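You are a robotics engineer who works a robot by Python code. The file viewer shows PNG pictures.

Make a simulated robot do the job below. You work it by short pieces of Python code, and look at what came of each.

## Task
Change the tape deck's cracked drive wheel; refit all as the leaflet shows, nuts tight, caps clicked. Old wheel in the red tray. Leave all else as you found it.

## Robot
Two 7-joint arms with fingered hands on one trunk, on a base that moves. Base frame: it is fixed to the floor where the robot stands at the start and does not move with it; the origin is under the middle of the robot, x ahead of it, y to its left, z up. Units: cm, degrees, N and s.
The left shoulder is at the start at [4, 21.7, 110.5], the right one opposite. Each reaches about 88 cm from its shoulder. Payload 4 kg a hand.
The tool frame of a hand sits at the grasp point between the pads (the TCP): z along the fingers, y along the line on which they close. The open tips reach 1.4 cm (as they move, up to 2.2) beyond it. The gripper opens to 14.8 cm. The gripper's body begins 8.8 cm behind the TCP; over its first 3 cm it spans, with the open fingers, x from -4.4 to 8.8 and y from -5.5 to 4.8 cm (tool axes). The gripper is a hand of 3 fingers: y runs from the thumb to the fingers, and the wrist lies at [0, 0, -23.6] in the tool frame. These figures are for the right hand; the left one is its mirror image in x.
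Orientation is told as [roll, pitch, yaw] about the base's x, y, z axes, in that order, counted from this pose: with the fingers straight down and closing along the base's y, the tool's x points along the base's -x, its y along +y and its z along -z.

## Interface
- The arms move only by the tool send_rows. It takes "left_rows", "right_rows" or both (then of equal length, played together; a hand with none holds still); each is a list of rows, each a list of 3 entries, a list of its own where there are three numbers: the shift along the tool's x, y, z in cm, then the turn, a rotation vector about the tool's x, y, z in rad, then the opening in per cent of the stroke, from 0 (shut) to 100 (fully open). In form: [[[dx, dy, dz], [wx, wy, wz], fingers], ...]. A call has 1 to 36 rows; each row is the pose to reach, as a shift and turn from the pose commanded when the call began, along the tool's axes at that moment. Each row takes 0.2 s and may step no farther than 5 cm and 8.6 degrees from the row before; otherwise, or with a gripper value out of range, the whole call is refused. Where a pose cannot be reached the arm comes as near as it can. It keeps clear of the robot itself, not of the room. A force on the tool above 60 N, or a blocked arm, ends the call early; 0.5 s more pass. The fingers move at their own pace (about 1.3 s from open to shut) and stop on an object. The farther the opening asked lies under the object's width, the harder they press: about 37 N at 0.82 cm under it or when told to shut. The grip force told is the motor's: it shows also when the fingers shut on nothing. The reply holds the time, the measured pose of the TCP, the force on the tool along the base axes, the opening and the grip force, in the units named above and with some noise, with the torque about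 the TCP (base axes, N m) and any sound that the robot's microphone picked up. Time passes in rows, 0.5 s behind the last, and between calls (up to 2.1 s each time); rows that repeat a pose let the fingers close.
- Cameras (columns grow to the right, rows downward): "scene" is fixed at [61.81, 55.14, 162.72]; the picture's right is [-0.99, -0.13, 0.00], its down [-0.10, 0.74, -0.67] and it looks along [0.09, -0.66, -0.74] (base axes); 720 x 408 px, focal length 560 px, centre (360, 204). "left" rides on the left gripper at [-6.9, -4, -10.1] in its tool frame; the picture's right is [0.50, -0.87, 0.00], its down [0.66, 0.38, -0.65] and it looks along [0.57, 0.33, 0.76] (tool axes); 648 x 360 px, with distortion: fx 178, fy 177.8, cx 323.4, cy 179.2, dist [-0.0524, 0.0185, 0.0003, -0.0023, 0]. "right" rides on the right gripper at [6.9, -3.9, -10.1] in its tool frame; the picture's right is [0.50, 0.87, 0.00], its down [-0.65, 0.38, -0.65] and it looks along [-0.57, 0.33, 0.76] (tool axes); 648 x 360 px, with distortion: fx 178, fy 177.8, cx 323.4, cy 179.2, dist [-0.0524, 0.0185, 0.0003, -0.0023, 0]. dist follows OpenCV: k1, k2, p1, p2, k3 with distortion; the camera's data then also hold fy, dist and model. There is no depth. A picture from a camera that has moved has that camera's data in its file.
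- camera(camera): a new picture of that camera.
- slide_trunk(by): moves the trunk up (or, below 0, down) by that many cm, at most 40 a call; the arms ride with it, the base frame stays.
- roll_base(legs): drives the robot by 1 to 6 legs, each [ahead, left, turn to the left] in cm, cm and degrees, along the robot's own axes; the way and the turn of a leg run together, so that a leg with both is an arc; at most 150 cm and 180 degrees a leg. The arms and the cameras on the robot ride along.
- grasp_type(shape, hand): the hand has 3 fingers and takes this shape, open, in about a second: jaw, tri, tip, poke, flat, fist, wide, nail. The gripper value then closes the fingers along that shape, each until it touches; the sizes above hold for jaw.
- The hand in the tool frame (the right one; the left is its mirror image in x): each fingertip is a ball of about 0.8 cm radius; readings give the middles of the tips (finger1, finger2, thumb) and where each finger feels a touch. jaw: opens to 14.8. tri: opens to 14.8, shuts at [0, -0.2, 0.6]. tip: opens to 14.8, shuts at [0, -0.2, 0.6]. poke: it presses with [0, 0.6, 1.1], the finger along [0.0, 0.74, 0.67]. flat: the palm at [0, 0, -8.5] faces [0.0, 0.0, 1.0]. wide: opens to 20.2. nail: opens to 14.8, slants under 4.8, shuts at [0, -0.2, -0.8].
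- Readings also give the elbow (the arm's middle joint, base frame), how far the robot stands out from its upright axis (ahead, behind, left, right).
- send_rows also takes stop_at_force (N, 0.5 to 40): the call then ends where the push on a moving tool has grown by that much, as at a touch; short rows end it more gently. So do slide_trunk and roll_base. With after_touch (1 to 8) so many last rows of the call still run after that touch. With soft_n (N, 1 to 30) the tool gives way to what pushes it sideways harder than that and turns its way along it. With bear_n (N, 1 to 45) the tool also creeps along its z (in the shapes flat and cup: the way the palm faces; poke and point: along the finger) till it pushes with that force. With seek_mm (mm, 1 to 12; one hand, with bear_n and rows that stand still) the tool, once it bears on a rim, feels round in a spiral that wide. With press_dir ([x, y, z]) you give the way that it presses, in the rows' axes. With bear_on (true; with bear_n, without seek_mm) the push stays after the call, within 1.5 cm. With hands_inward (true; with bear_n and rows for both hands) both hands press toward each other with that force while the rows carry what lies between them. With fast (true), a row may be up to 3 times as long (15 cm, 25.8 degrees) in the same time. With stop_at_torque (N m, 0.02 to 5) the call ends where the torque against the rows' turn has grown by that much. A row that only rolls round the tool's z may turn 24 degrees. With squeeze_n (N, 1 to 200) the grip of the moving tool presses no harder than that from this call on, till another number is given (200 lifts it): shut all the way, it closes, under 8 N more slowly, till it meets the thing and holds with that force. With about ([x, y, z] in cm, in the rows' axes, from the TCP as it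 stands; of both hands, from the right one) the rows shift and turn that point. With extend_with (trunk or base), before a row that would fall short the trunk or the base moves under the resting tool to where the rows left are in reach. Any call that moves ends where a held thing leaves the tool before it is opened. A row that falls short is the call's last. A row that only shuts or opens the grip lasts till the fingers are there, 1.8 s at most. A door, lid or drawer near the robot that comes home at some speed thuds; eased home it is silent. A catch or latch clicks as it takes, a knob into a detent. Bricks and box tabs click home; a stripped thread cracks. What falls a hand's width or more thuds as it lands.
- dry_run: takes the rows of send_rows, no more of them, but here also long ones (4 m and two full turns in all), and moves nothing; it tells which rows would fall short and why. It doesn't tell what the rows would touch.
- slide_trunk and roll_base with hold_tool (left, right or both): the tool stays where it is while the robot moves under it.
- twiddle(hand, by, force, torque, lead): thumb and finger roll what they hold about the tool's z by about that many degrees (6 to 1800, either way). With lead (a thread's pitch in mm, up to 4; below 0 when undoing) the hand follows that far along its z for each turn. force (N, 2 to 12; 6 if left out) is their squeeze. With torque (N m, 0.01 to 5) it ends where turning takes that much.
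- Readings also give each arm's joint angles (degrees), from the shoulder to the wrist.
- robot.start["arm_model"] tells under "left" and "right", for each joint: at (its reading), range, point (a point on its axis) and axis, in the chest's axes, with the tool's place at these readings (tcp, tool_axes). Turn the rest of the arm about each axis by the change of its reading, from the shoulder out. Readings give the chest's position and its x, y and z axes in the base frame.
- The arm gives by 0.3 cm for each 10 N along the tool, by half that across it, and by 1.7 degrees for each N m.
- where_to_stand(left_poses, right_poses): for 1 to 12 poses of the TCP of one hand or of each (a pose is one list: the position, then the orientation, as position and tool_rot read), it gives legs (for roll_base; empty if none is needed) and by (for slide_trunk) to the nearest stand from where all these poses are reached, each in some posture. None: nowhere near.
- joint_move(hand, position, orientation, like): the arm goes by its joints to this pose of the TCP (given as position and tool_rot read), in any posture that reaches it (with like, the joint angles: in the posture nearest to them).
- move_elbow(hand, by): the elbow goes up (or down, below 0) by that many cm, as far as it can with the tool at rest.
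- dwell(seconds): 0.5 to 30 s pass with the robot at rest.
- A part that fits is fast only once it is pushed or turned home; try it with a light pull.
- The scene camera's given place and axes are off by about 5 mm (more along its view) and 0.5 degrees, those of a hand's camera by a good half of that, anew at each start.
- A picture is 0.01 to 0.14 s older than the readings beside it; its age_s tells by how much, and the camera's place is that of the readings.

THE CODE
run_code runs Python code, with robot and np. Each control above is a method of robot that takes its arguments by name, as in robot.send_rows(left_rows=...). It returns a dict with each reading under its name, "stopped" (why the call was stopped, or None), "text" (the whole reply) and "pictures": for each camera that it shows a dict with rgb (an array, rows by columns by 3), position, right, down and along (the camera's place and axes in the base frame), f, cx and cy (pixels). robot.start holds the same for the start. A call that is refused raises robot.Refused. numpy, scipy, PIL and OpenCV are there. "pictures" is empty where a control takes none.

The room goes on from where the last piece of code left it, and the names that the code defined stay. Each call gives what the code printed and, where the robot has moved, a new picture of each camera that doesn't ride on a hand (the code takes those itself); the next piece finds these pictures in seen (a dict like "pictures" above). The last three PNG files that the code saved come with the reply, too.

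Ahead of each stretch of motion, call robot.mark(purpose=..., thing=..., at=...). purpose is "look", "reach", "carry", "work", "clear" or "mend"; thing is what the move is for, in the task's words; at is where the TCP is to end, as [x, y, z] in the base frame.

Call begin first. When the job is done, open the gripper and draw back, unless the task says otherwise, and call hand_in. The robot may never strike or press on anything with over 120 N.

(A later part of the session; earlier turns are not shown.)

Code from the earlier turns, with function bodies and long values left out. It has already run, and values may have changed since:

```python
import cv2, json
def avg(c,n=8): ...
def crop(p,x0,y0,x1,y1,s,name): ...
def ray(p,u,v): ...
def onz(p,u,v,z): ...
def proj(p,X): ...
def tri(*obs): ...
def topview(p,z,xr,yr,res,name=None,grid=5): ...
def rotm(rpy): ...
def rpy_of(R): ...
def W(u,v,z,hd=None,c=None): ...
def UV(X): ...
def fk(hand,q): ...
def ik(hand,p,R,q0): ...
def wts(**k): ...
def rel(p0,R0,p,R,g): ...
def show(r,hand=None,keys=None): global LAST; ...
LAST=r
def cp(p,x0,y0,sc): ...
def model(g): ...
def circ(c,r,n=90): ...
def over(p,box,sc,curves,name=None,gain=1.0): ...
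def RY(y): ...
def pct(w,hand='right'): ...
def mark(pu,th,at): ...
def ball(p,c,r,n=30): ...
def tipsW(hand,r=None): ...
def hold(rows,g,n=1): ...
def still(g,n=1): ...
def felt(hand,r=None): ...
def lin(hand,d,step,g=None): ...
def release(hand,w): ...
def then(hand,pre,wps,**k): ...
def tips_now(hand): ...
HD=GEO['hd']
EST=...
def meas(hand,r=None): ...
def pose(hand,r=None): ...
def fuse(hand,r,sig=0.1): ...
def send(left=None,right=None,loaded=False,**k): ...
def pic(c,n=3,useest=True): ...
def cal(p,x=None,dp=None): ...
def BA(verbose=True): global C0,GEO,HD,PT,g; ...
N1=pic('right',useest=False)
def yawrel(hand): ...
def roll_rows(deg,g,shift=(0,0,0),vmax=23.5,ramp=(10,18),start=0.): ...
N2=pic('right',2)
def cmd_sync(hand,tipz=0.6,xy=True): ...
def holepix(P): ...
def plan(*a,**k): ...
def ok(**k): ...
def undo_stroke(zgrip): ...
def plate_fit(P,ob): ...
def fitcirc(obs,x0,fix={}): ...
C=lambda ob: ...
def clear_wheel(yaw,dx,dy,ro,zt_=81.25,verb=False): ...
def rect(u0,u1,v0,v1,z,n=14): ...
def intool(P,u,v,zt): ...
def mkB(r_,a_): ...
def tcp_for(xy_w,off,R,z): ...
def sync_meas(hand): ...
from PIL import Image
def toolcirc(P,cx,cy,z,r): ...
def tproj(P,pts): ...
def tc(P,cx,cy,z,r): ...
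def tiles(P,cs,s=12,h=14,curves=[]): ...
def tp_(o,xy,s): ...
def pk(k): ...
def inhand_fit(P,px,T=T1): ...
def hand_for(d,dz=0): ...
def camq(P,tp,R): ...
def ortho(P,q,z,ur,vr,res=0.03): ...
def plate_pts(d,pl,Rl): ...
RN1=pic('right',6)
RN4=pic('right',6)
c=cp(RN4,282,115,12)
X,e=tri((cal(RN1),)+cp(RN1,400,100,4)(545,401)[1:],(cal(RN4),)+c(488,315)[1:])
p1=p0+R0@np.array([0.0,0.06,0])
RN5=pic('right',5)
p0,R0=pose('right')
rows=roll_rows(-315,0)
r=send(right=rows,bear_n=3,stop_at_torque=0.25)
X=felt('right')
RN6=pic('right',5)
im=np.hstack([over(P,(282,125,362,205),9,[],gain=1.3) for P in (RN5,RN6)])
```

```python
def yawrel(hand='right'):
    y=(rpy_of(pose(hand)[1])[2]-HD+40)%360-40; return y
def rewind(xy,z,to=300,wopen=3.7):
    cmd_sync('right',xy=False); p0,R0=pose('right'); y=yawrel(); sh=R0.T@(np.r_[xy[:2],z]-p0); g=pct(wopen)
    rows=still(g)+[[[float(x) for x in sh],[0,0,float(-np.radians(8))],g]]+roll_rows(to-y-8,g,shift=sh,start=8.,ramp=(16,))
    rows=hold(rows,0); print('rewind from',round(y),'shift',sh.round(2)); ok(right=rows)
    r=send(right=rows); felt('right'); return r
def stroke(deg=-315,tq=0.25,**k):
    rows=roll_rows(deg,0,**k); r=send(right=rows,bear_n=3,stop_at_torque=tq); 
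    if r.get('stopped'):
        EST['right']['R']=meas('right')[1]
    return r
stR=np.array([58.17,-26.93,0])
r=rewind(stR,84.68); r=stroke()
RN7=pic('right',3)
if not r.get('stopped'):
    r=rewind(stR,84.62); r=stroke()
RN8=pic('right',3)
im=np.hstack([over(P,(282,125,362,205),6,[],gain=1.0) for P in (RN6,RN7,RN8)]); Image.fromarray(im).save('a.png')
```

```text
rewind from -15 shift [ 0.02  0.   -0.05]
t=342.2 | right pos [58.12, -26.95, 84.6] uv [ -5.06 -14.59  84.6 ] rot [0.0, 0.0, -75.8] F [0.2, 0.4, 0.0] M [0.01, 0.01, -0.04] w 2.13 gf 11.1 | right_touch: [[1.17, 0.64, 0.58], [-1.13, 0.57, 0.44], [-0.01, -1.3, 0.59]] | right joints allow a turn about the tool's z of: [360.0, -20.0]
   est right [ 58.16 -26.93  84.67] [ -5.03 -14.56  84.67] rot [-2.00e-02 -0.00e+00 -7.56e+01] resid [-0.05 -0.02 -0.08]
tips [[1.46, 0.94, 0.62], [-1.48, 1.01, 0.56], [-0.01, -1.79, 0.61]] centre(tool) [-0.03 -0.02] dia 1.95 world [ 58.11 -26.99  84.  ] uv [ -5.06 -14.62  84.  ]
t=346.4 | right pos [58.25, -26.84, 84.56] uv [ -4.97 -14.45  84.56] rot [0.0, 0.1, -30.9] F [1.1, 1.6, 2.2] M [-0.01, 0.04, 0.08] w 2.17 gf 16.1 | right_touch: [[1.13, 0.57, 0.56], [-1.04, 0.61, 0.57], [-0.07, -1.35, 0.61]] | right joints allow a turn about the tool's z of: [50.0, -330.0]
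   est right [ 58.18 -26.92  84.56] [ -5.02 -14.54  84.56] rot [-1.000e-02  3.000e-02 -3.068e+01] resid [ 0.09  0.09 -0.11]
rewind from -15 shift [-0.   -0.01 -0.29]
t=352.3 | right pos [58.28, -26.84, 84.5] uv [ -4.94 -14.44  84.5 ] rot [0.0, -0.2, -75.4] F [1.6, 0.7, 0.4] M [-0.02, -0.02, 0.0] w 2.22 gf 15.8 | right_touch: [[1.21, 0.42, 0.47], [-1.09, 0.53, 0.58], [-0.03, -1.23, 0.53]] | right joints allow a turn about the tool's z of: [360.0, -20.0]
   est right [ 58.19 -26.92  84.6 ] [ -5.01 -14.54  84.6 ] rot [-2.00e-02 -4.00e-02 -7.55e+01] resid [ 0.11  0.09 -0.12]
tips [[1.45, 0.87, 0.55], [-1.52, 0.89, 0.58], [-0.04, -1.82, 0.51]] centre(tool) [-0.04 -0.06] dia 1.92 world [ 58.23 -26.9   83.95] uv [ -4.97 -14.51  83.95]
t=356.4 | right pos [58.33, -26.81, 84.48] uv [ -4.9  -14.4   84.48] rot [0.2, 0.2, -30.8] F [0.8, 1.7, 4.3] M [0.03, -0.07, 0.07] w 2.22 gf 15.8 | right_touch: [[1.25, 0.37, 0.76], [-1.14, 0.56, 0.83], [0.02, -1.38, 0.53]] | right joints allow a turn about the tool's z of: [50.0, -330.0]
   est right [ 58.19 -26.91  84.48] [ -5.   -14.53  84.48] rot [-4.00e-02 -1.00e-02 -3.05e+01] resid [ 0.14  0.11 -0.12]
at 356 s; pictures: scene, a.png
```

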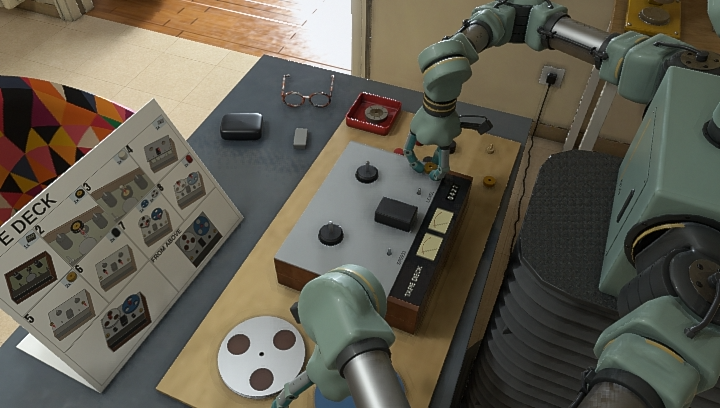

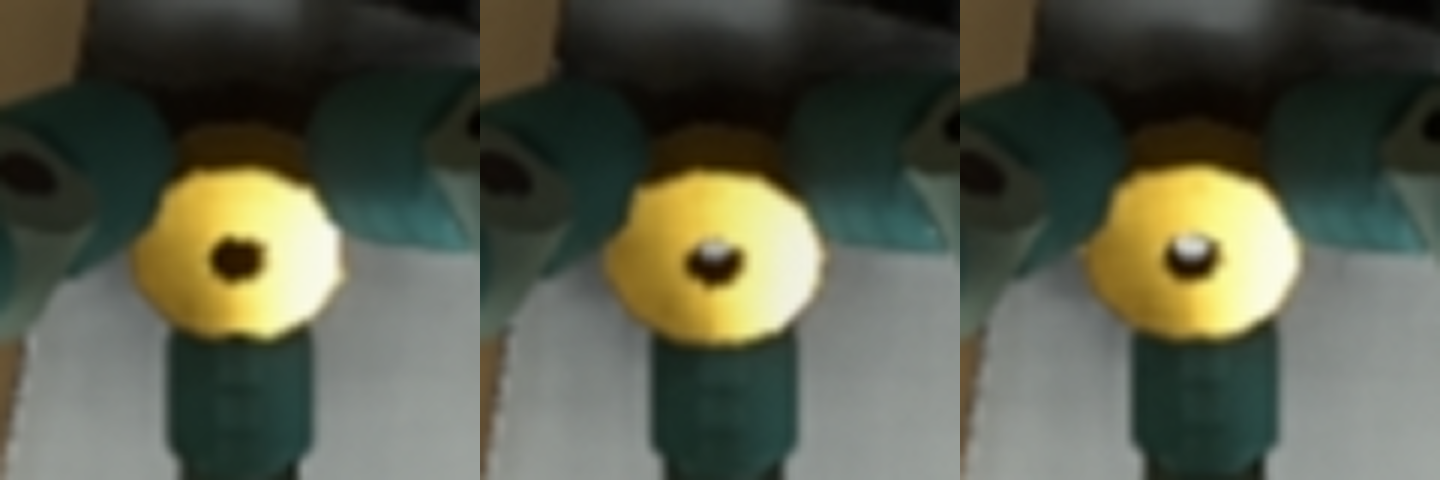

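```python
def prof(steps,g=0): return [[[0,0,0],[0,0,float(np.radians(a))],float(g)] for a in np.cumsum(steps)]
r=rewind(np.array([58.2,-26.9]),84.64)
steps=[10,18,23.5,23.5,23.5,23.5,20,16]+[12]*12+[8,5]
print(sum(steps))
r=send(right=prof(steps),bear_n=1.5,stop_at_torque=0.25,squeeze_n=20)
RN9=pic('right',3)
im=np.hstack([over(P,(282,125,362,205),8,[],gain=1.0) for P in (RN8,RN9)]); Image.fromarray(im).save('a.png')
```

```text
rewind from -15 shift [-0.    0.02 -0.33]
t=362.9 | right pos [58.32, -26.96, 84.66] uv [ -4.87 -14.54  84.66] rot [-0.1, 0.0, -75.7] F [1.6, -0.2, -0.2] M [0.01, 0.05, -0.03] w 2.31 gf 11.4 | right_touch: [[1.24, 0.61, 0.49], [-1.17, 0.46, 0.6], [0.01, -1.32, 0.55]] | right joints allow a turn about the tool's z of: [360.0, -20.0]
   est right [ 58.22 -26.91  84.64] [ -4.98 -14.52  84.64] rot [-4.000e-02 -3.000e-02 -7.558e+01] resid [ 0.12 -0.06  0.02]
tips [[1.61, 0.9, 0.46], [-1.51, 0.83, 0.62], [-0.04, -1.82, 0.51]] centre(tool) [ 0.07 -0.03] dia 1.99 world [ 58.28 -26.9   84.13] uv [ -4.92 -14.5   84.13]
315.0
t=367.9 | STOPPED: stopped in row 18 (right hand): the torque grew by the amount asked; the commanded pose is now the measured one | right pos [58.2, -26.87, 84.42] uv [ -5.01 -14.49  84.42] rot [0.2, -0.3, 22.8] F [1.6, -1.3, 0.6] M [0.03, 0.05, 0.16] w 2.33 gf 20.2 | right_touch: [[1.29, 0.65, 0.47], [-1.17, 0.12, 0.49], [0.04, -1.23, 0.39]] | right joints allow a turn about the tool's z of: [100.0, -280.0] | stopped in row 18 (right hand): the torque grew by the amount asked; the commanded pose is now the measured one
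   est right [ 58.22 -26.9   84.42] [ -4.98 -14.52  84.42] rot [  0.04  -0.04 -17.23] resid [-0.02  0.04 -0.22]
at 368 s; pictures: scene, a.png
```

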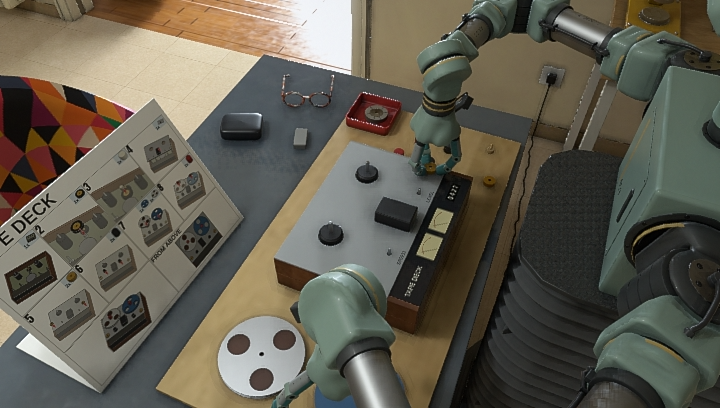

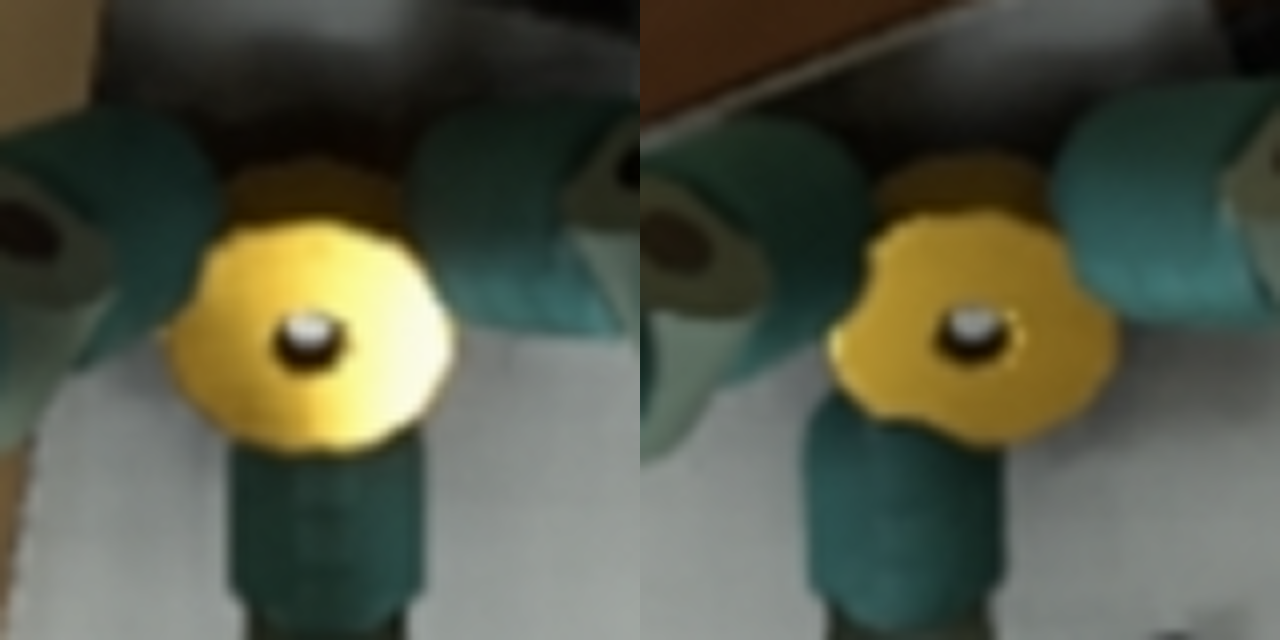

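```python
def nutview(P,z=84.1,uv=(-5.0,-14.55),m=None,gain=1.4):
    tp,R=m if m is not None else P['meas']
    q=camq(P,tp,R)
    return np.clip(ortho(P,q,z,(uv[0]-2.2,uv[0]+2.2),(uv[1]-2.2,uv[1]+2.2),0.0095)*gain,0,255).astype(np.uint8)
EST['right']['R']=meas('right')[1]
RN9=pic('right',10); RN9['meas']=meas('right')
ims=[nutview(RN9)]
for P in (N1,N2): print(UV(P['tcp']),rpy_of(P['R']).round(1)); ims.append(nutview(P,m=(P['tcp'],P['R']),gain=1.0))
Image.fromarray(np.hstack(ims)).save('a.png')
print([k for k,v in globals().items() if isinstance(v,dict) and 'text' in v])
print(LAST['right_fingertips'])
```

```text
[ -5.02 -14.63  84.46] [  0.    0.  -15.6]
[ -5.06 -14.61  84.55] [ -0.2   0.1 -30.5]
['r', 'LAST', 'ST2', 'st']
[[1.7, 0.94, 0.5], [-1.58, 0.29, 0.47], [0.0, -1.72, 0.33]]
at 368 s; pictures: a.png
```

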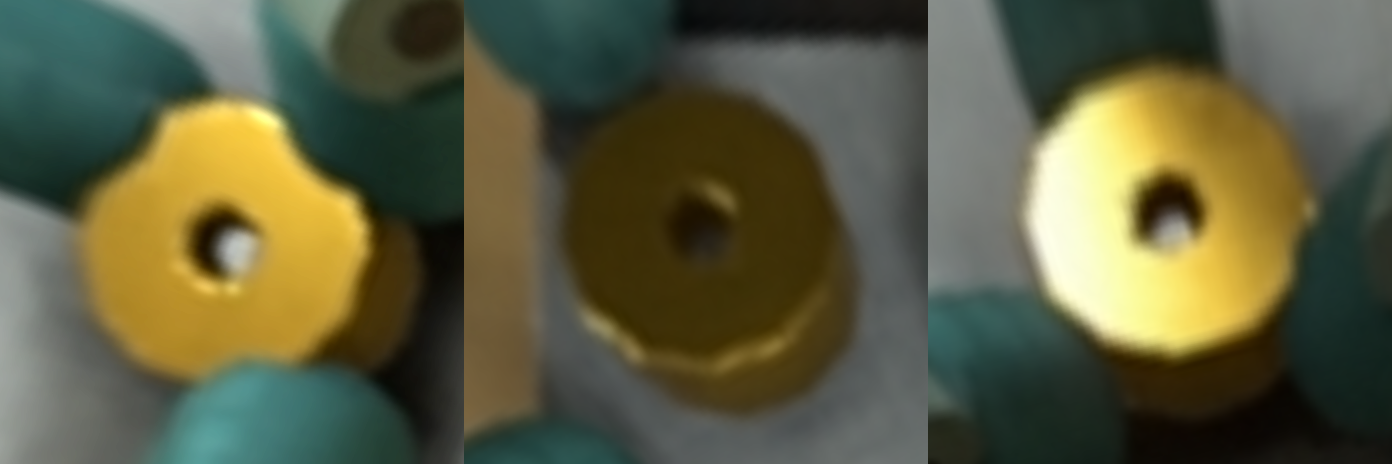

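```python
cmd_sync('right'); p0,R0=pose('right'); print(UV(p0))
g_=pct(3.6)
sh=R0.T@(np.r_[58.19,-26.91,84.52]-p0); print(sh)
r=send(right=still(g_)+[[[float(x) for x in sh],[0,0,0],g_]])
NA=pic('right',10); NA['meas']=meas('right')
r=send(right=still(0),squeeze_n=32); felt('right')
NB=pic('right',10); NB['meas']=meas('right')
r=send(right=prof([3]*14),stop_at_torque=0.33); felt('right')
EST['right']['R']=meas('right')[1]
NC=pic('right',10); NC['meas']=meas('right')
Image.fromarray(np.hstack([nutview(P) for P in (NA,NB,NC)])).save('a.png')
```

```text
[ -4.86 -14.48  84.4 ]
[ 0.13925308  0.05148502 -0.11978079]
t=369.3 | right pos [58.08, -26.84, 84.47] uv [ -5.13 -14.49  84.47] rot [0.2, -0.3, 22.7] F [0.1, 0.3, -0.1] M [0.0, -0.01, 0.0] w 3.65 gf 0.0 | right joints allow a turn about the tool's z of: [100.0, -280.0]
   est right [ 58.17 -26.9   84.51] [ -5.03 -14.52  84.51] rot [ 0.2  -0.3  22.78] resid [-0.11  0.07 -0.05]
t=370.7 | right pos [58.28, -26.83, 84.5] uv [ -4.94 -14.43  84.5 ] rot [0.2, -0.2, 22.7] F [1.7, -0.4, -1.0] M [-0.01, 0.02, 0.04] w 2.32 gf 22.1 | left_mean force: [0.05, 0.1, 0.09] | right_mean force: [0.2, 0.24, 0.1] | right_touch: [[1.13, 0.7, 0.46], [-1.06, 0.59, 0.44], [0.07, -1.3, 0.48]] | right joints allow a turn about the tool's z of: [100.0, -280.0]
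   est right [ 58.19 -26.88  84.51] [ -5.01 -14.51  84.51] rot [ 0.2  -0.28 22.76] resid [ 0.11  0.07 -0.01]
tips [[1.46, 0.92, 0.47], [-1.52, 0.77, 0.46], [0.02, -1.82, 0.52]] centre(tool) [ 0.02 -0.07] dia 1.9 world [ 58.29 -26.9   84.02] uv [ -4.91 -14.49  84.02]
t=376.1 | STOPPED: stopped in row 14 (right hand): the torque grew by the amount asked; the commanded pose is now the measured one | right pos [57.84, -26.82, 84.45] uv [ -5.37 -14.54  84.45] rot [0.4, 0.1, -14.6] F [-4.1, -0.5, 0.0] M [-0.01, -0.09, 0.45] w 2.32 gf 32.1 | right_touch: [[0.68, 0.83, 0.35], [-1.65, 0.38, 0.58], [-0.09, -1.16, 0.44]] | right joints allow a turn about the tool's z of: [60.0, -320.0] | stopped in row 14 (right hand): the torque grew by the amount asked; the commanded pose is now the measured one
   est right [ 58.18 -26.88  84.45] [ -5.02 -14.51  84.45] rot [  0.33  -0.07 -19.24] resid [-0.35  0.06 -0.06]
tips [[1.05, 0.9, 0.36], [-1.89, 0.66, 0.55], [0.07, -1.68, 0.32]] centre(tool) [-0.35 -0.04] dia 1.78 world [ 58.17 -26.95  84.04] uv [ -5.01 -14.57  84.04]
at 376 s; pictures: scene, a.png
```

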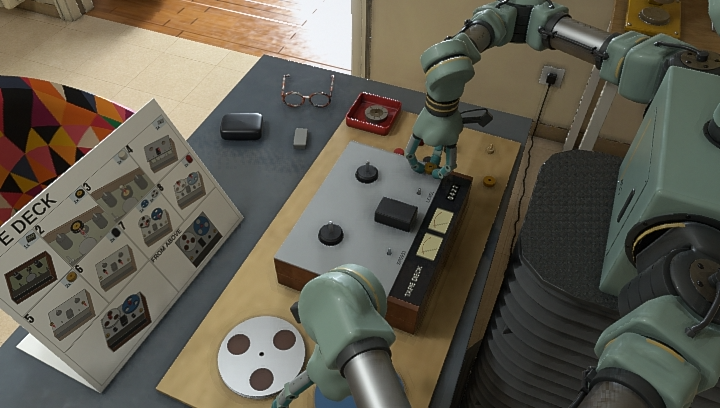

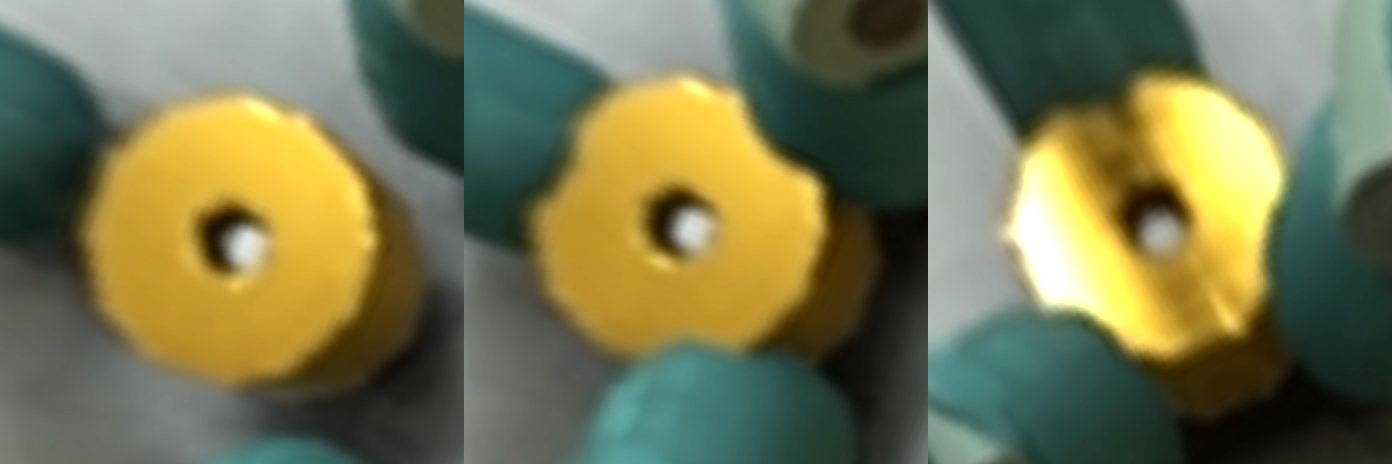

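```python
mark('clear','brass nut',pose('right')[0]+[0,0,4])
r=send(right=still(pct(4.1)))
ND=pic('right',10); ND['meas']=meas('right')
def polyfit(P,gain=1.0):
    im=nutview(P,gain=gain); hsv=im.astype(float); 
    return im
Image.fromarray(np.hstack([nutview(NA),nutview(ND,gain=1.0),nutview(N1,m=(N1['tcp'],N1['R']),gain=1.8)])).save('a.png')
```

```text
t=378.1 | right pos [57.87, -26.77, 84.47] uv [ -5.35 -14.48  84.47] rot [0.4, 0.1, -14.6] F [0.3, -0.1, 1.0] M [0.03, 0.01, -0.01] w 4.2 gf 0.1 | left_mean force: [-0.08, -0.1, 0.14] | right_mean force: [-0.49, -0.27, 0.77] | right_touch: [[2.47, 1.03, 1.43], [-2.89, 1.03, 1.51], None] | right joints allow a turn about the tool's z of: [60.0, -320.0]
   est right [ 58.12 -26.86  84.47] [ -5.08 -14.5   84.47] rot [  0.4   0.1 -14.6] resid [-0.31  0.11  0.02]
at 378 s; pictures: scene, a.png
```

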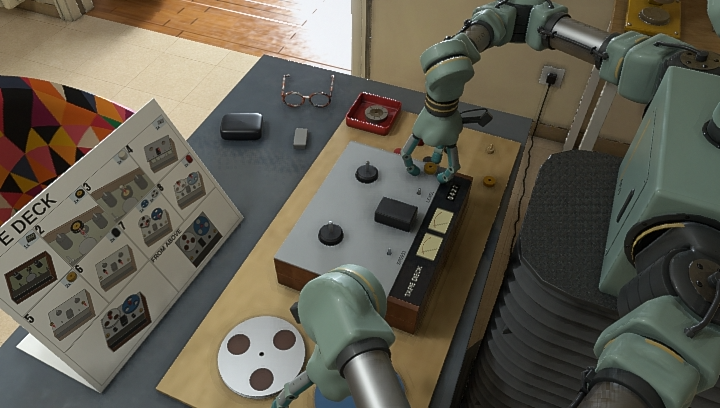

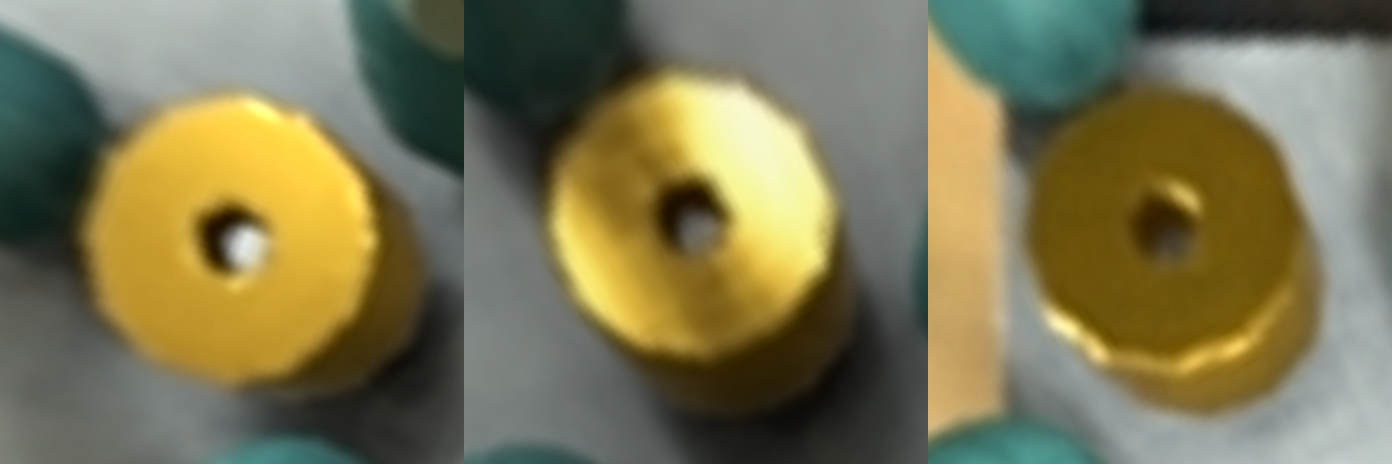

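```python
sync_meas('right'); p0,R0=pose('right'); print(UV(p0))
nl=W(-16.16,-24.62,0)
rows=plan('right',[dict(p=np.r_[p0[:2],88.3],R=RY(12),v=2.5,b=2),dict(p=W(-15.3,-23.8,87.3),R=RY(85),g=pct(4.2),b=3),dict(p=nl+[0,0,79.4],R=RY(120))],vend=0.8)
print(len(rows),np.array([UV(p0+R0@np.array(r_[0])) for r_ in rows]).round(1).tolist()); ok(right=rows)
mark('reach','second brass nut',nl+[0,0,75.75])
r=send(right=rows)
M0=pic('right',6)
Image.fromarray(over(M0,(292,110,352,170),14,[],gain=1.2)).save('a.png')
```

```text
[ -5.3  -14.53  84.44]
20 [[-5.3, -14.5, 85.2], [-5.3, -14.5, 86.6], [-5.4, -14.6, 87.8], [-5.8, -15.0, 88.2], [-6.7, -15.8, 88.2], [-7.8, -16.8, 88.0], [-8.8, -17.8, 88.0], [-9.9, -18.8, 87.8], [-11.0, -19.8, 87.7], [-12.0, -20.8, 87.6], [-13.1, -21.8, 87.5], [-14.1, -22.7, 87.4], [-14.9, -23.4, 87.3], [-15.3, -23.8, 86.8], [-15.5, -24.0, 85.8], [-15.6, -24.1, 84.2], [-15.8, -24.3, 82.5], [-16.0, -24.5, 81.0], [-16.1, -24.6, 80.0], [-16.2, -24.6, 79.4]]
t=382.8 | right pos [44.62, -33.46, 79.34] uv [-16.32 -24.48  79.34] rot [0.0, -0.4, 103.7] F [0.6, -0.5, 0.8] M [0.02, 0.03, 0.02] w 4.14 gf 0.1 | right joints allow a turn about the tool's z of: [180.0, -220.0]
   est right [ 44.69 -33.57  79.38] [-16.23 -24.56  79.38] rot [-0.0000e+00 -1.0000e-01  1.0427e+02] resid [-0.12  0.18 -0.06]
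at 383 s; pictures: scene, a.png
```

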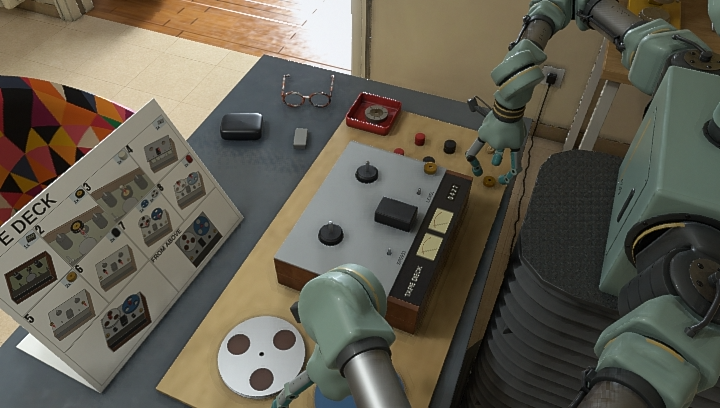

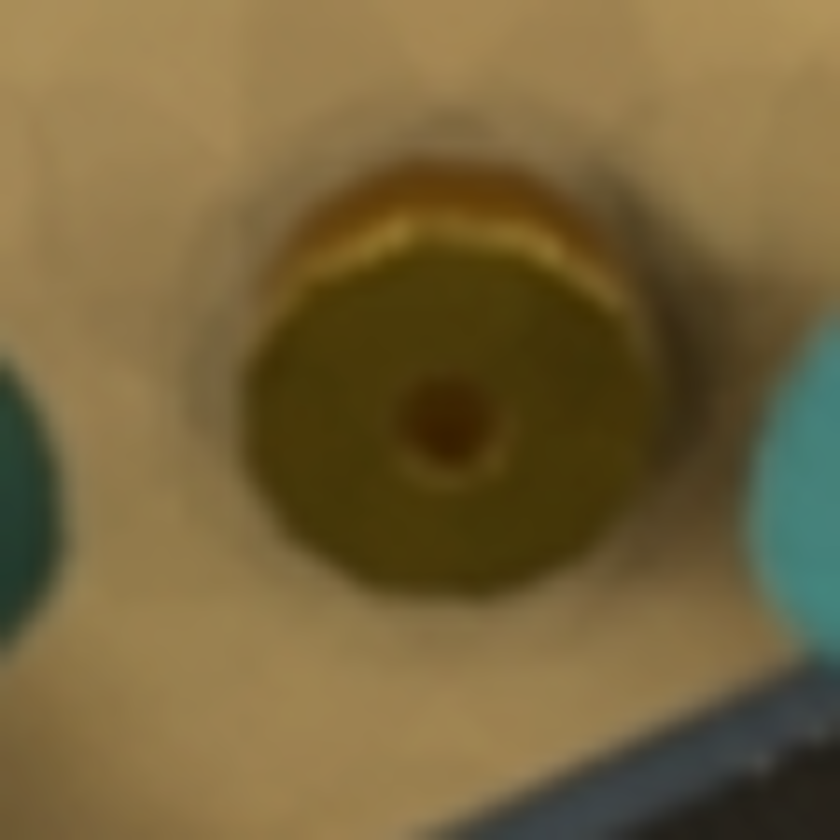

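```python
p0,R0=pose('right')
a=intool(*cp(M0,292,110,14)(449,423),79.36-75.35); print(a)
tgt=p0+R0@np.array([a[0]-0.04,a[1],0]); tgt[2]=75.77
rr=plan('right',[dict(p=np.r_[tgt[:2],78.4],b=0.5),dict(p=tgt)],vmax=1.0,vend=0.3)
r=send(right=rr)
M1=pic('right',4)
r=send(right=still(0),squeeze_n=16); X=felt('right')
M2=pic('right',4)
im=np.hstack([over(P,(282,125,362,205),9,[],gain=1.3) for P in (M1,M2)]); Image.fromarray(im).save('a.png')
```

```text
[0.29293339 0.00882774 4.01      ]
t=384.0 | right pos [44.61, -33.76, 75.84] uv [-16.25 -24.77  75.84] rot [0.0, -0.4, 103.7] F [-0.3, -0.4, 0.4] M [0.03, -0.01, 0.03] w 4.14 gf 0.0 | right_touch: [None, [-2.28, 1.58, 1.66], None] | right joints allow a turn about the tool's z of: [170.0, -220.0]
   est right [ 44.71 -33.8   75.79] [-16.15 -24.78  75.79] rot [ -0.    -0.17 104.13] resid [-0.14  0.06  0.07]
t=385.3 | right pos [44.62, -33.77, 75.81] uv [-16.24 -24.77  75.81] rot [0.0, -0.4, 103.7] F [-1.1, 0.0, -0.3] M [0.03, 0.02, -0.02] w 2.0 gf 15.8 | left_mean force: [0.05, -0.18, -0.01] | right_mean force: [-0.18, 0.14, 0.75] | right_touch: [[1.24, 0.67, 0.48], [-1.01, 0.81, 0.53], [0.15, -1.16, 0.57]] | right joints allow a turn about the tool's z of: [170.0, -220.0]
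   est right [ 44.69 -33.79  75.8 ] [-16.17 -24.78  75.8 ] rot [ -0.    -0.23 104.02] resid [-0.09  0.03  0.02]
tips [[1.67, 1.0, 0.57], [-1.53, 0.8, 0.63], [0.0, -1.74, 0.57]] centre(tool) [0.12 0.06] dia 2.02 world [ 44.59 -33.9   75.22] uv [-16.24 -24.91  75.22]
at 385 s; pictures: scene, a.png
```

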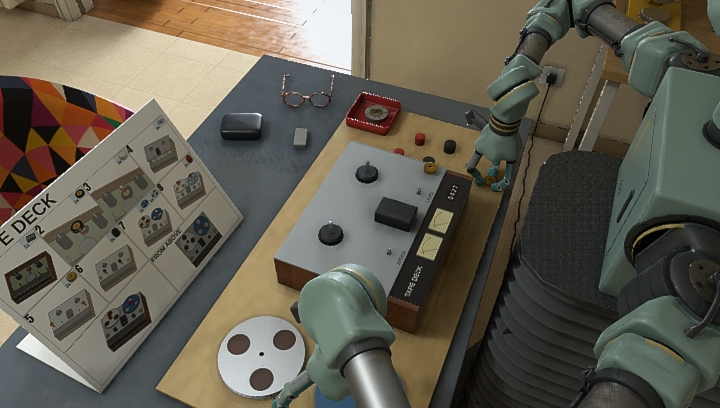

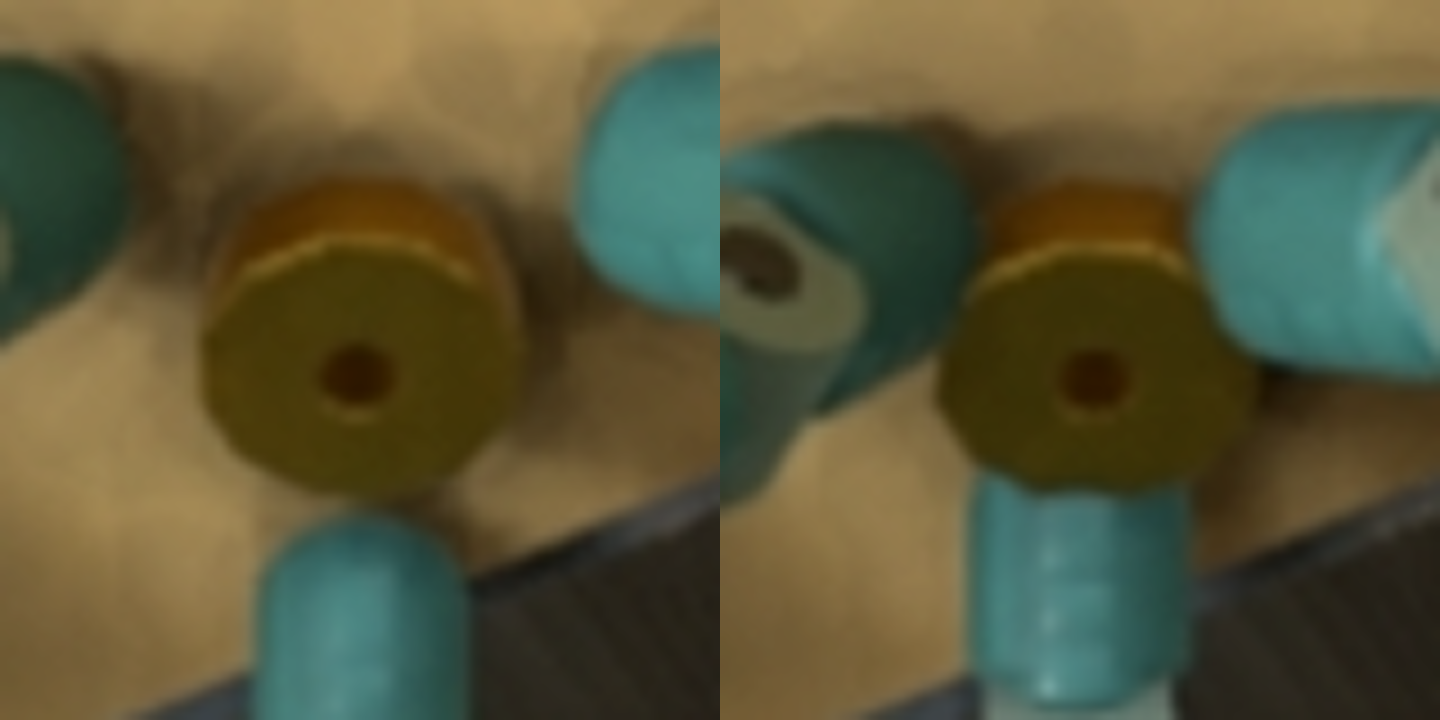

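```python
p0,R0=pose('right')
stL=np.array([66.03,1.15,0])
hov=tcp_for(stL,[0.1,0.05],RY(300),88.3)
rows=plan('right',[dict(p=p0+[0,0,8],R=RY(138),v=3.4,b=3),dict(p=W(-14,-17,89.8),R=RY(180),b=4),dict(p=W(-7,9,89.8),R=RY(275),b=3),dict(p=hov,R=RY(300))],vmax=4.7,vend=0.8)
print(len(rows),np.array([UV(p0+R0@np.array(r_[0])) for r_ in rows]).round(1).tolist()); ok(right=rows)
mark('carry','second brass nut',np.r_[hov[:2],84.8])
r=send(right=rows); X=felt('right')
M3=pic('right',6)
Image.fromarray(over(M3,(282,115,362,195),12,[],gain=1.2)).save('a.png')
```

```text
29 [[-16.2, -24.8, 76.7], [-16.2, -24.8, 78.6], [-16.2, -24.8, 81.1], [-16.1, -24.6, 83.0], [-16.0, -24.2, 84.2], [-15.7, -23.1, 85.1], [-15.3, -21.7, 86.2], [-14.9, -20.2, 87.4], [-14.5, -18.8, 88.4], [-14.2, -17.7, 89.2], [-13.9, -16.7, 89.6], [-13.6, -15.5, 89.8], [-13.1, -13.8, 89.8], [-12.6, -11.6, 89.8], [-12.0, -9.4, 89.8], [-11.4, -7.2, 89.8], [-10.8, -5.0, 89.8], [-10.2, -2.8, 89.8], [-9.6, -0.6, 89.8], [-9.0, 1.6, 89.8], [-8.4, 3.8, 89.8], [-7.8, 6.0, 89.8], [-7.3, 7.7, 89.8], [-7.0, 8.9, 89.7], [-6.6, 10.0, 89.5], [-6.1, 11.4, 89.1], [-5.5, 12.9, 88.7], [-5.2, 14.0, 88.4], [-5.0, 14.5, 88.3]]
t=391.7 | right pos [66.23, 0.97, 88.19] uv [-4.73 14.48 88.19] rot [0.2, 0.1, -76.1] F [0.2, 0.1, -0.2] M [0.0, 0.03, -0.01] w 1.99 gf 11.5 | right_touch: [[1.26, 0.78, 0.59], [-0.9, 0.75, 0.64], [0.2, -1.1, 0.57]] | right joints allow a turn about the tool's z of: [350.0, -20.0]
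   est right [66.07  1.02 88.27] [-4.89 14.49 88.27] rot [ 5.000e-02  2.000e-02 -7.568e+01] resid [ 0.22 -0.07 -0.11]
tips [[1.73, 1.07, 0.61], [-1.43, 0.89, 0.56], [0.0, -1.74, 0.57]] centre(tool) [0.2  0.07] dia 2.05 world [66.25  1.18 87.61] uv [-4.76 14.7  87.61]
at 392 s; pictures: scene, a.png
```

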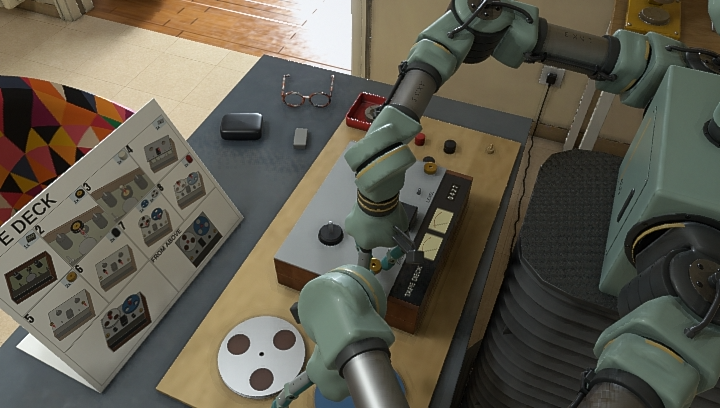

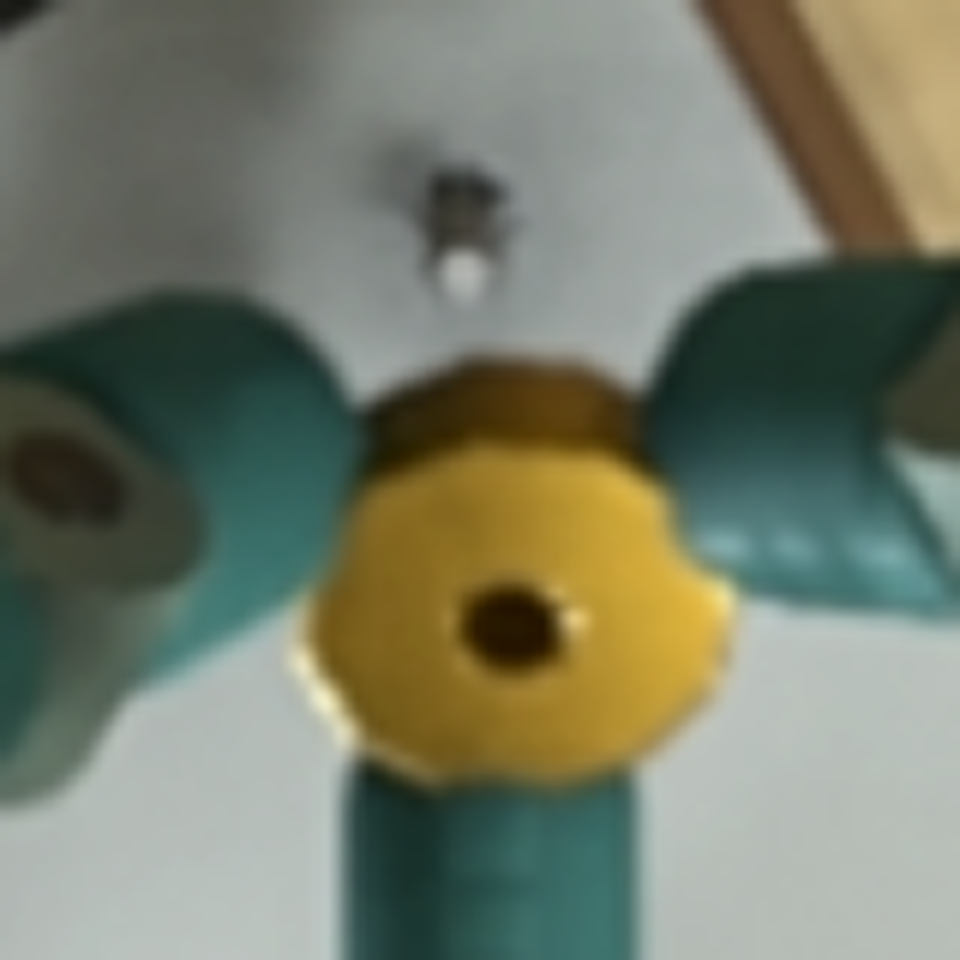

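```python
c=cp(M3,282,115,12)
for z in (0.3,0.4,0.5): print('nut',intool(*c(516,629),z).round(2))
for z in (5.2,5.3,5.4): print('base',intool(*c(464,205),z).round(2))
for z in (4.1,4.2): print('top',intool(*c(463,272),z).round(2))
p0,R0=pose('right'); a=intool(*c(463,272),4.15); print(UV(p0+R0@a), UV(meas('right')[0]+R0@a))
print(cmd_sync('right',xy=False),UV(pose('right')[0]))
```

```text
nut [0.11 0.18 0.3 ]
nut [0.05 0.22 0.4 ]
nut [-0.02  0.26  0.5 ]
base [ 0.32 -0.37  5.2 ]
base [ 0.27 -0.34  5.3 ]
base [ 0.23 -0.32  5.4 ]
top [ 0.32 -0.36  4.1 ]
top [ 0.27 -0.34  4.2 ]
[-5.33 14.58 84.12] [-5.17 14.57 84.04]
[66.25325785  0.98459693 88.1798923 ] [-4.89 14.49 88.18]
at 392 s; pictures: scene
```

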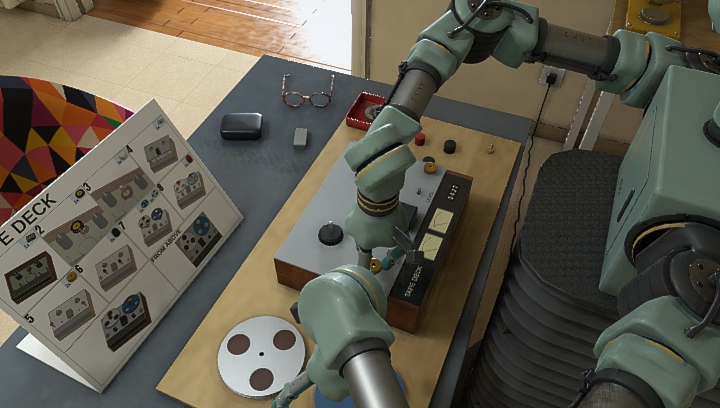

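```python
cmd_sync('right'); p0,R0=pose('right')
p1=p0+R0@np.array([0.21,-0.55,0]); p1[2]=87.4
r=send(right=[rel(p0,R0,0.5*(p0+p1)+[0,0,0.1],R0,0),rel(p0,R0,p1,R0,0)])
M4=pic('right',6)
Image.fromarray(over(M4,(282,115,362,195),12,[],gain=1.2)).save('a.png')
```

```text
t=392.6 | right pos [65.74, 1.17, 87.36] uv [-5.25 14.55 87.36] rot [0.3, 0.0, -76.2] F [0.8, 0.2, -0.4] M [0.05, -0.02, -0.01] w 2.11 gf 10.9 | right_touch: [[1.24, 0.78, 0.53], [-1.01, 0.7, 0.62], [0.12, -1.2, 0.49]] | right joints allow a turn about the tool's z of: [350.0, -20.0]
   est right [65.68  1.08 87.39] [-5.28 14.44 87.39] rot [ 1.100e-01  2.000e-02 -7.581e+01] resid [ 0.07  0.12 -0.04]
at 393 s; pictures: scene, a.png
```

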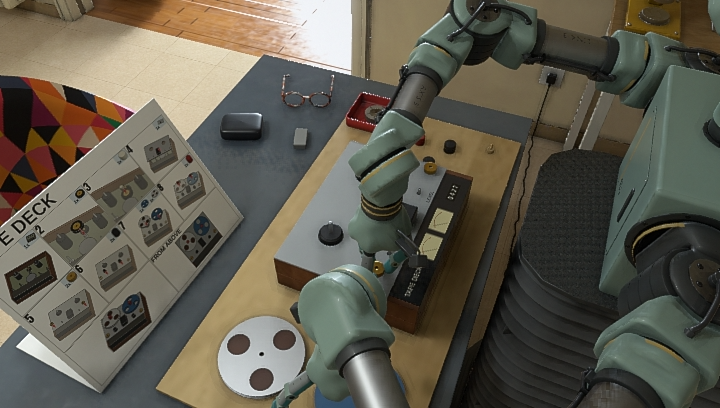

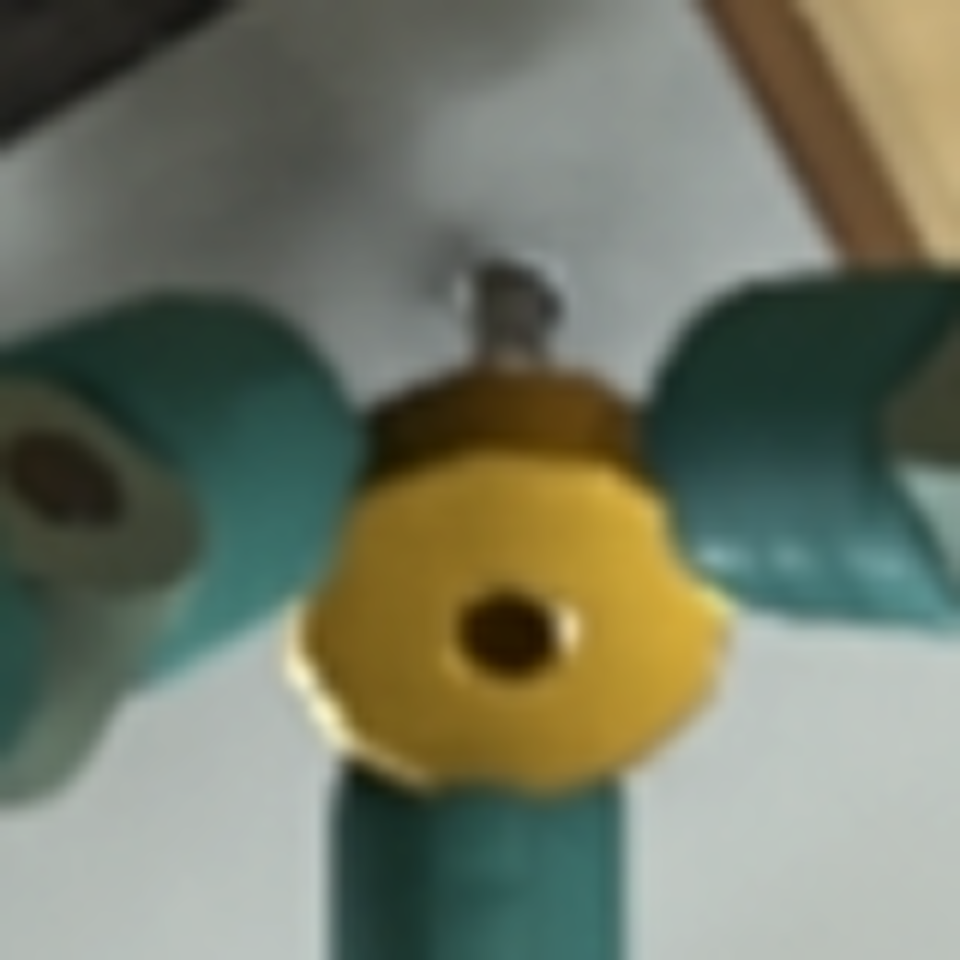

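```python
c=cp(M4,282,115,12)
a=intool(*c(511,638),0.36); b=intool(*c(511,298),87.37-82.9); print(a.round(2),b.round(2))
d=np.clip((b-a)[:2],-0.15,0.15)*0.7; print(d)
p0,R0=pose('right')
p1=p0+R0@np.r_[d,0]
rows=[rel(p0,R0,np.r_[p1[:2],z],R0,0) for z in (86.9,86.4,86.0,85.7,85.4,85.15,84.9,84.7,84.55)]
r=send(right=rows,stop_at_force=3); X=felt('right')
M5=pic('right',5)
im=np.hstack([over(P,(282,125,362,205),9,[],gain=1.3) for P in (M4,M5)]); Image.fromarray(im).save('a.png')
```

```text
[-0.    0.21  0.36] [0.14 0.15 4.47]
[ 0.09592458 -0.04037469]
t=394.5 | STOPPED: stopped in row 7 (right hand): the force on the tool changed by as much as was asked; the commanded pose now lies on the row's line, as far along as the tool got | right pos [65.62, 1.16, 85.55] uv [-5.36 14.5  85.55] rot [0.3, 0.0, -76.2] F [-0.4, -0.6, -0.2] M [0.01, -0.01, 0.01] w 2.12 gf 13.5 | right_touch: [[1.26, 0.81, 0.41], [-1.03, 0.69, 0.59], [0.14, -1.2, 0.52]] | right joints allow a turn about the tool's z of: [340.0, -20.0] | stopped in row 7 (right hand): the force on the tool changed by as much as was asked; the commanded pose now lies on the row's line, as far along as the tool got
   est right [65.62  1.16 85.55] [-5.36 14.5  85.55] rot [ 1.600e-01  1.000e-02 -7.591e+01] resid [-0.  0.  1.]
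tips [[1.6, 0.97, 0.52], [-1.45, 0.9, 0.68], [-0.07, -1.64, 0.51]] centre(tool) [0.09 0.09] dia 1.88 world [65.69  1.27 84.98] uv [-5.33 14.63 84.98]
at 394 s; pictures: scene, a.png
```

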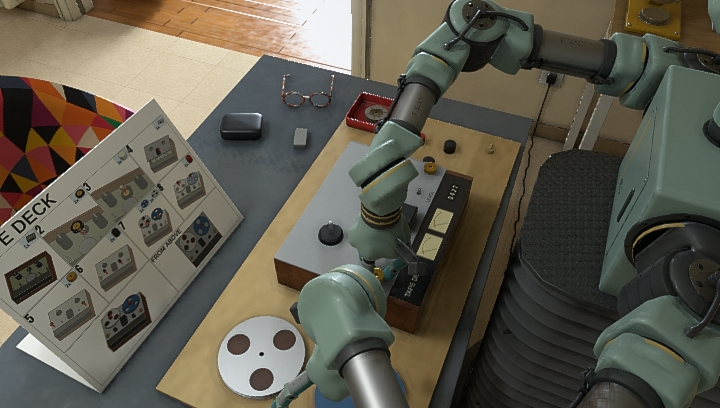

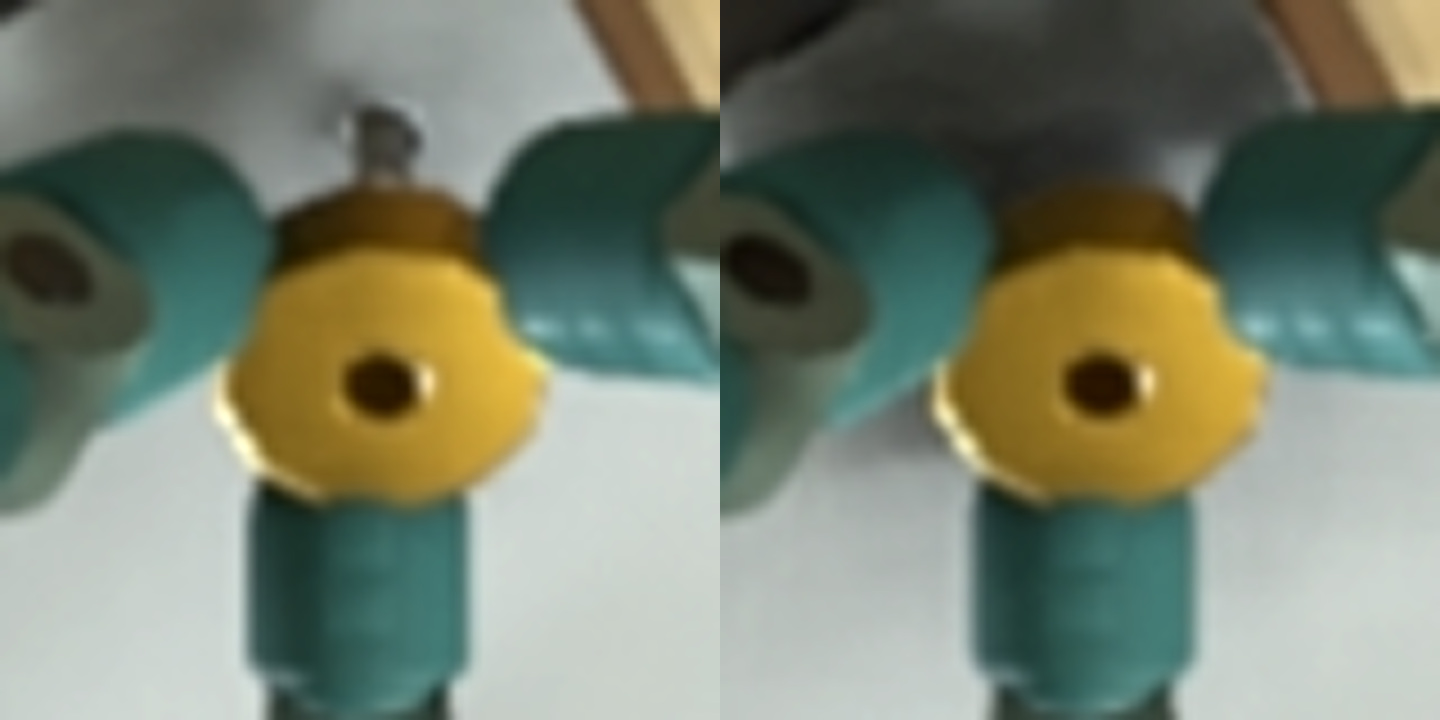

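```python
M5=pic('right',8)
Rm=meas('right')[1]
poses={'M3':(np.array([66.23,0.97,88.19]),M3),'M4':(np.array([65.74,1.17,87.37]),M4),'M5':(np.array([65.62,1.16,85.55]),M5)}
ims=[]
for k,(tp,P) in poses.items():
    im=ortho(P,camq(P,tp,Rm),82.9,(-10,0),(6,19),0.028); im=np.clip(im*1.4,0,255).astype(np.uint8)
    for (u,v) in [(-5.01,14.62),(-5.01,8.02),(-7.98,16.86)]:
        cv2.drawMarker(im,(int(round((19-v)/.028)),int(round((0-u)/.028))),(0,255,0),cv2.MARKER_CROSS,10,1)
    ims.append(im)
Image.fromarray(np.hstack(ims)).save('a.png')
```

```text
at 394 s; pictures: a.png
```

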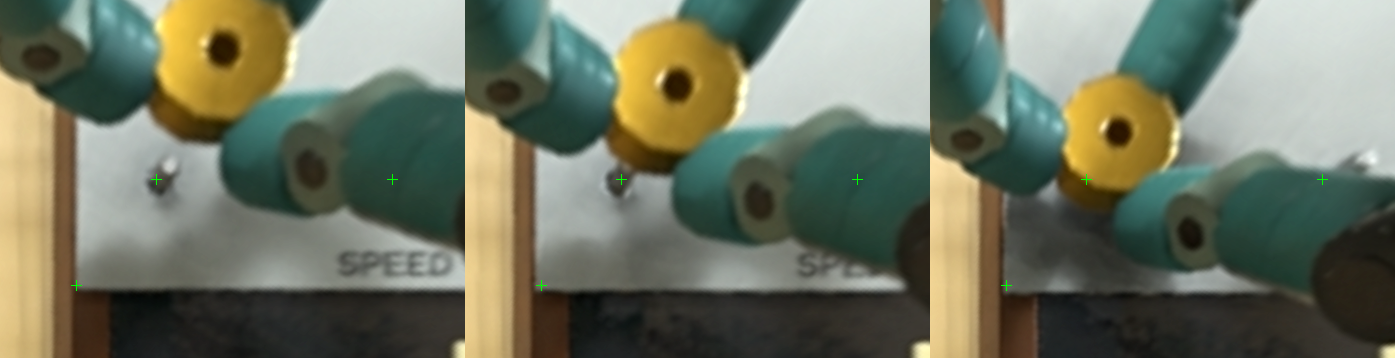

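```python
cmd_sync('right',xy=False); p0,R0=pose('right')
d=W(0.18,-0.04,0)-W(0,0,0)
rows=[rel(p0,R0,p0+d*f,R0,0) for f in (0.25,0.5,0.75,1,1,1,1,1)]
r=send(right=rows,bear_n=2.5); X=felt('right')
```

```text
t=396.7 | right pos [65.74, 1.14, 85.38] uv [-5.24 14.52 85.38] rot [0.3, 0.0, -76.2] F [0.1, -0.3, 0.2] M [-0.01, 0.0, 0.0] w 2.09 gf 10.8 | left_mean force: [0.22, 0.19, -0.15] | right_mean force: [-0.11, 0.07, -0.33] | right_touch: [[1.14, 0.77, 0.52], [-0.97, 0.67, 0.68], [0.05, -1.19, 0.59]] | right joints allow a turn about the tool's z of: [340.0, -20.0]
   est right [65.78  1.08 85.38] [-5.19 14.47 85.38] rot [ 1.900e-01  1.000e-02 -7.598e+01] resid [-0.04  0.07 -0.26]
tips [[1.6, 1.07, 0.49], [-1.45, 0.9, 0.68], [0.0, -1.73, 0.61]] centre(tool) [0.13 0.05] dia 1.98 world [65.77  1.28 84.79] uv [-5.25 14.66 84.79]
at 397 s; pictures: scene
```

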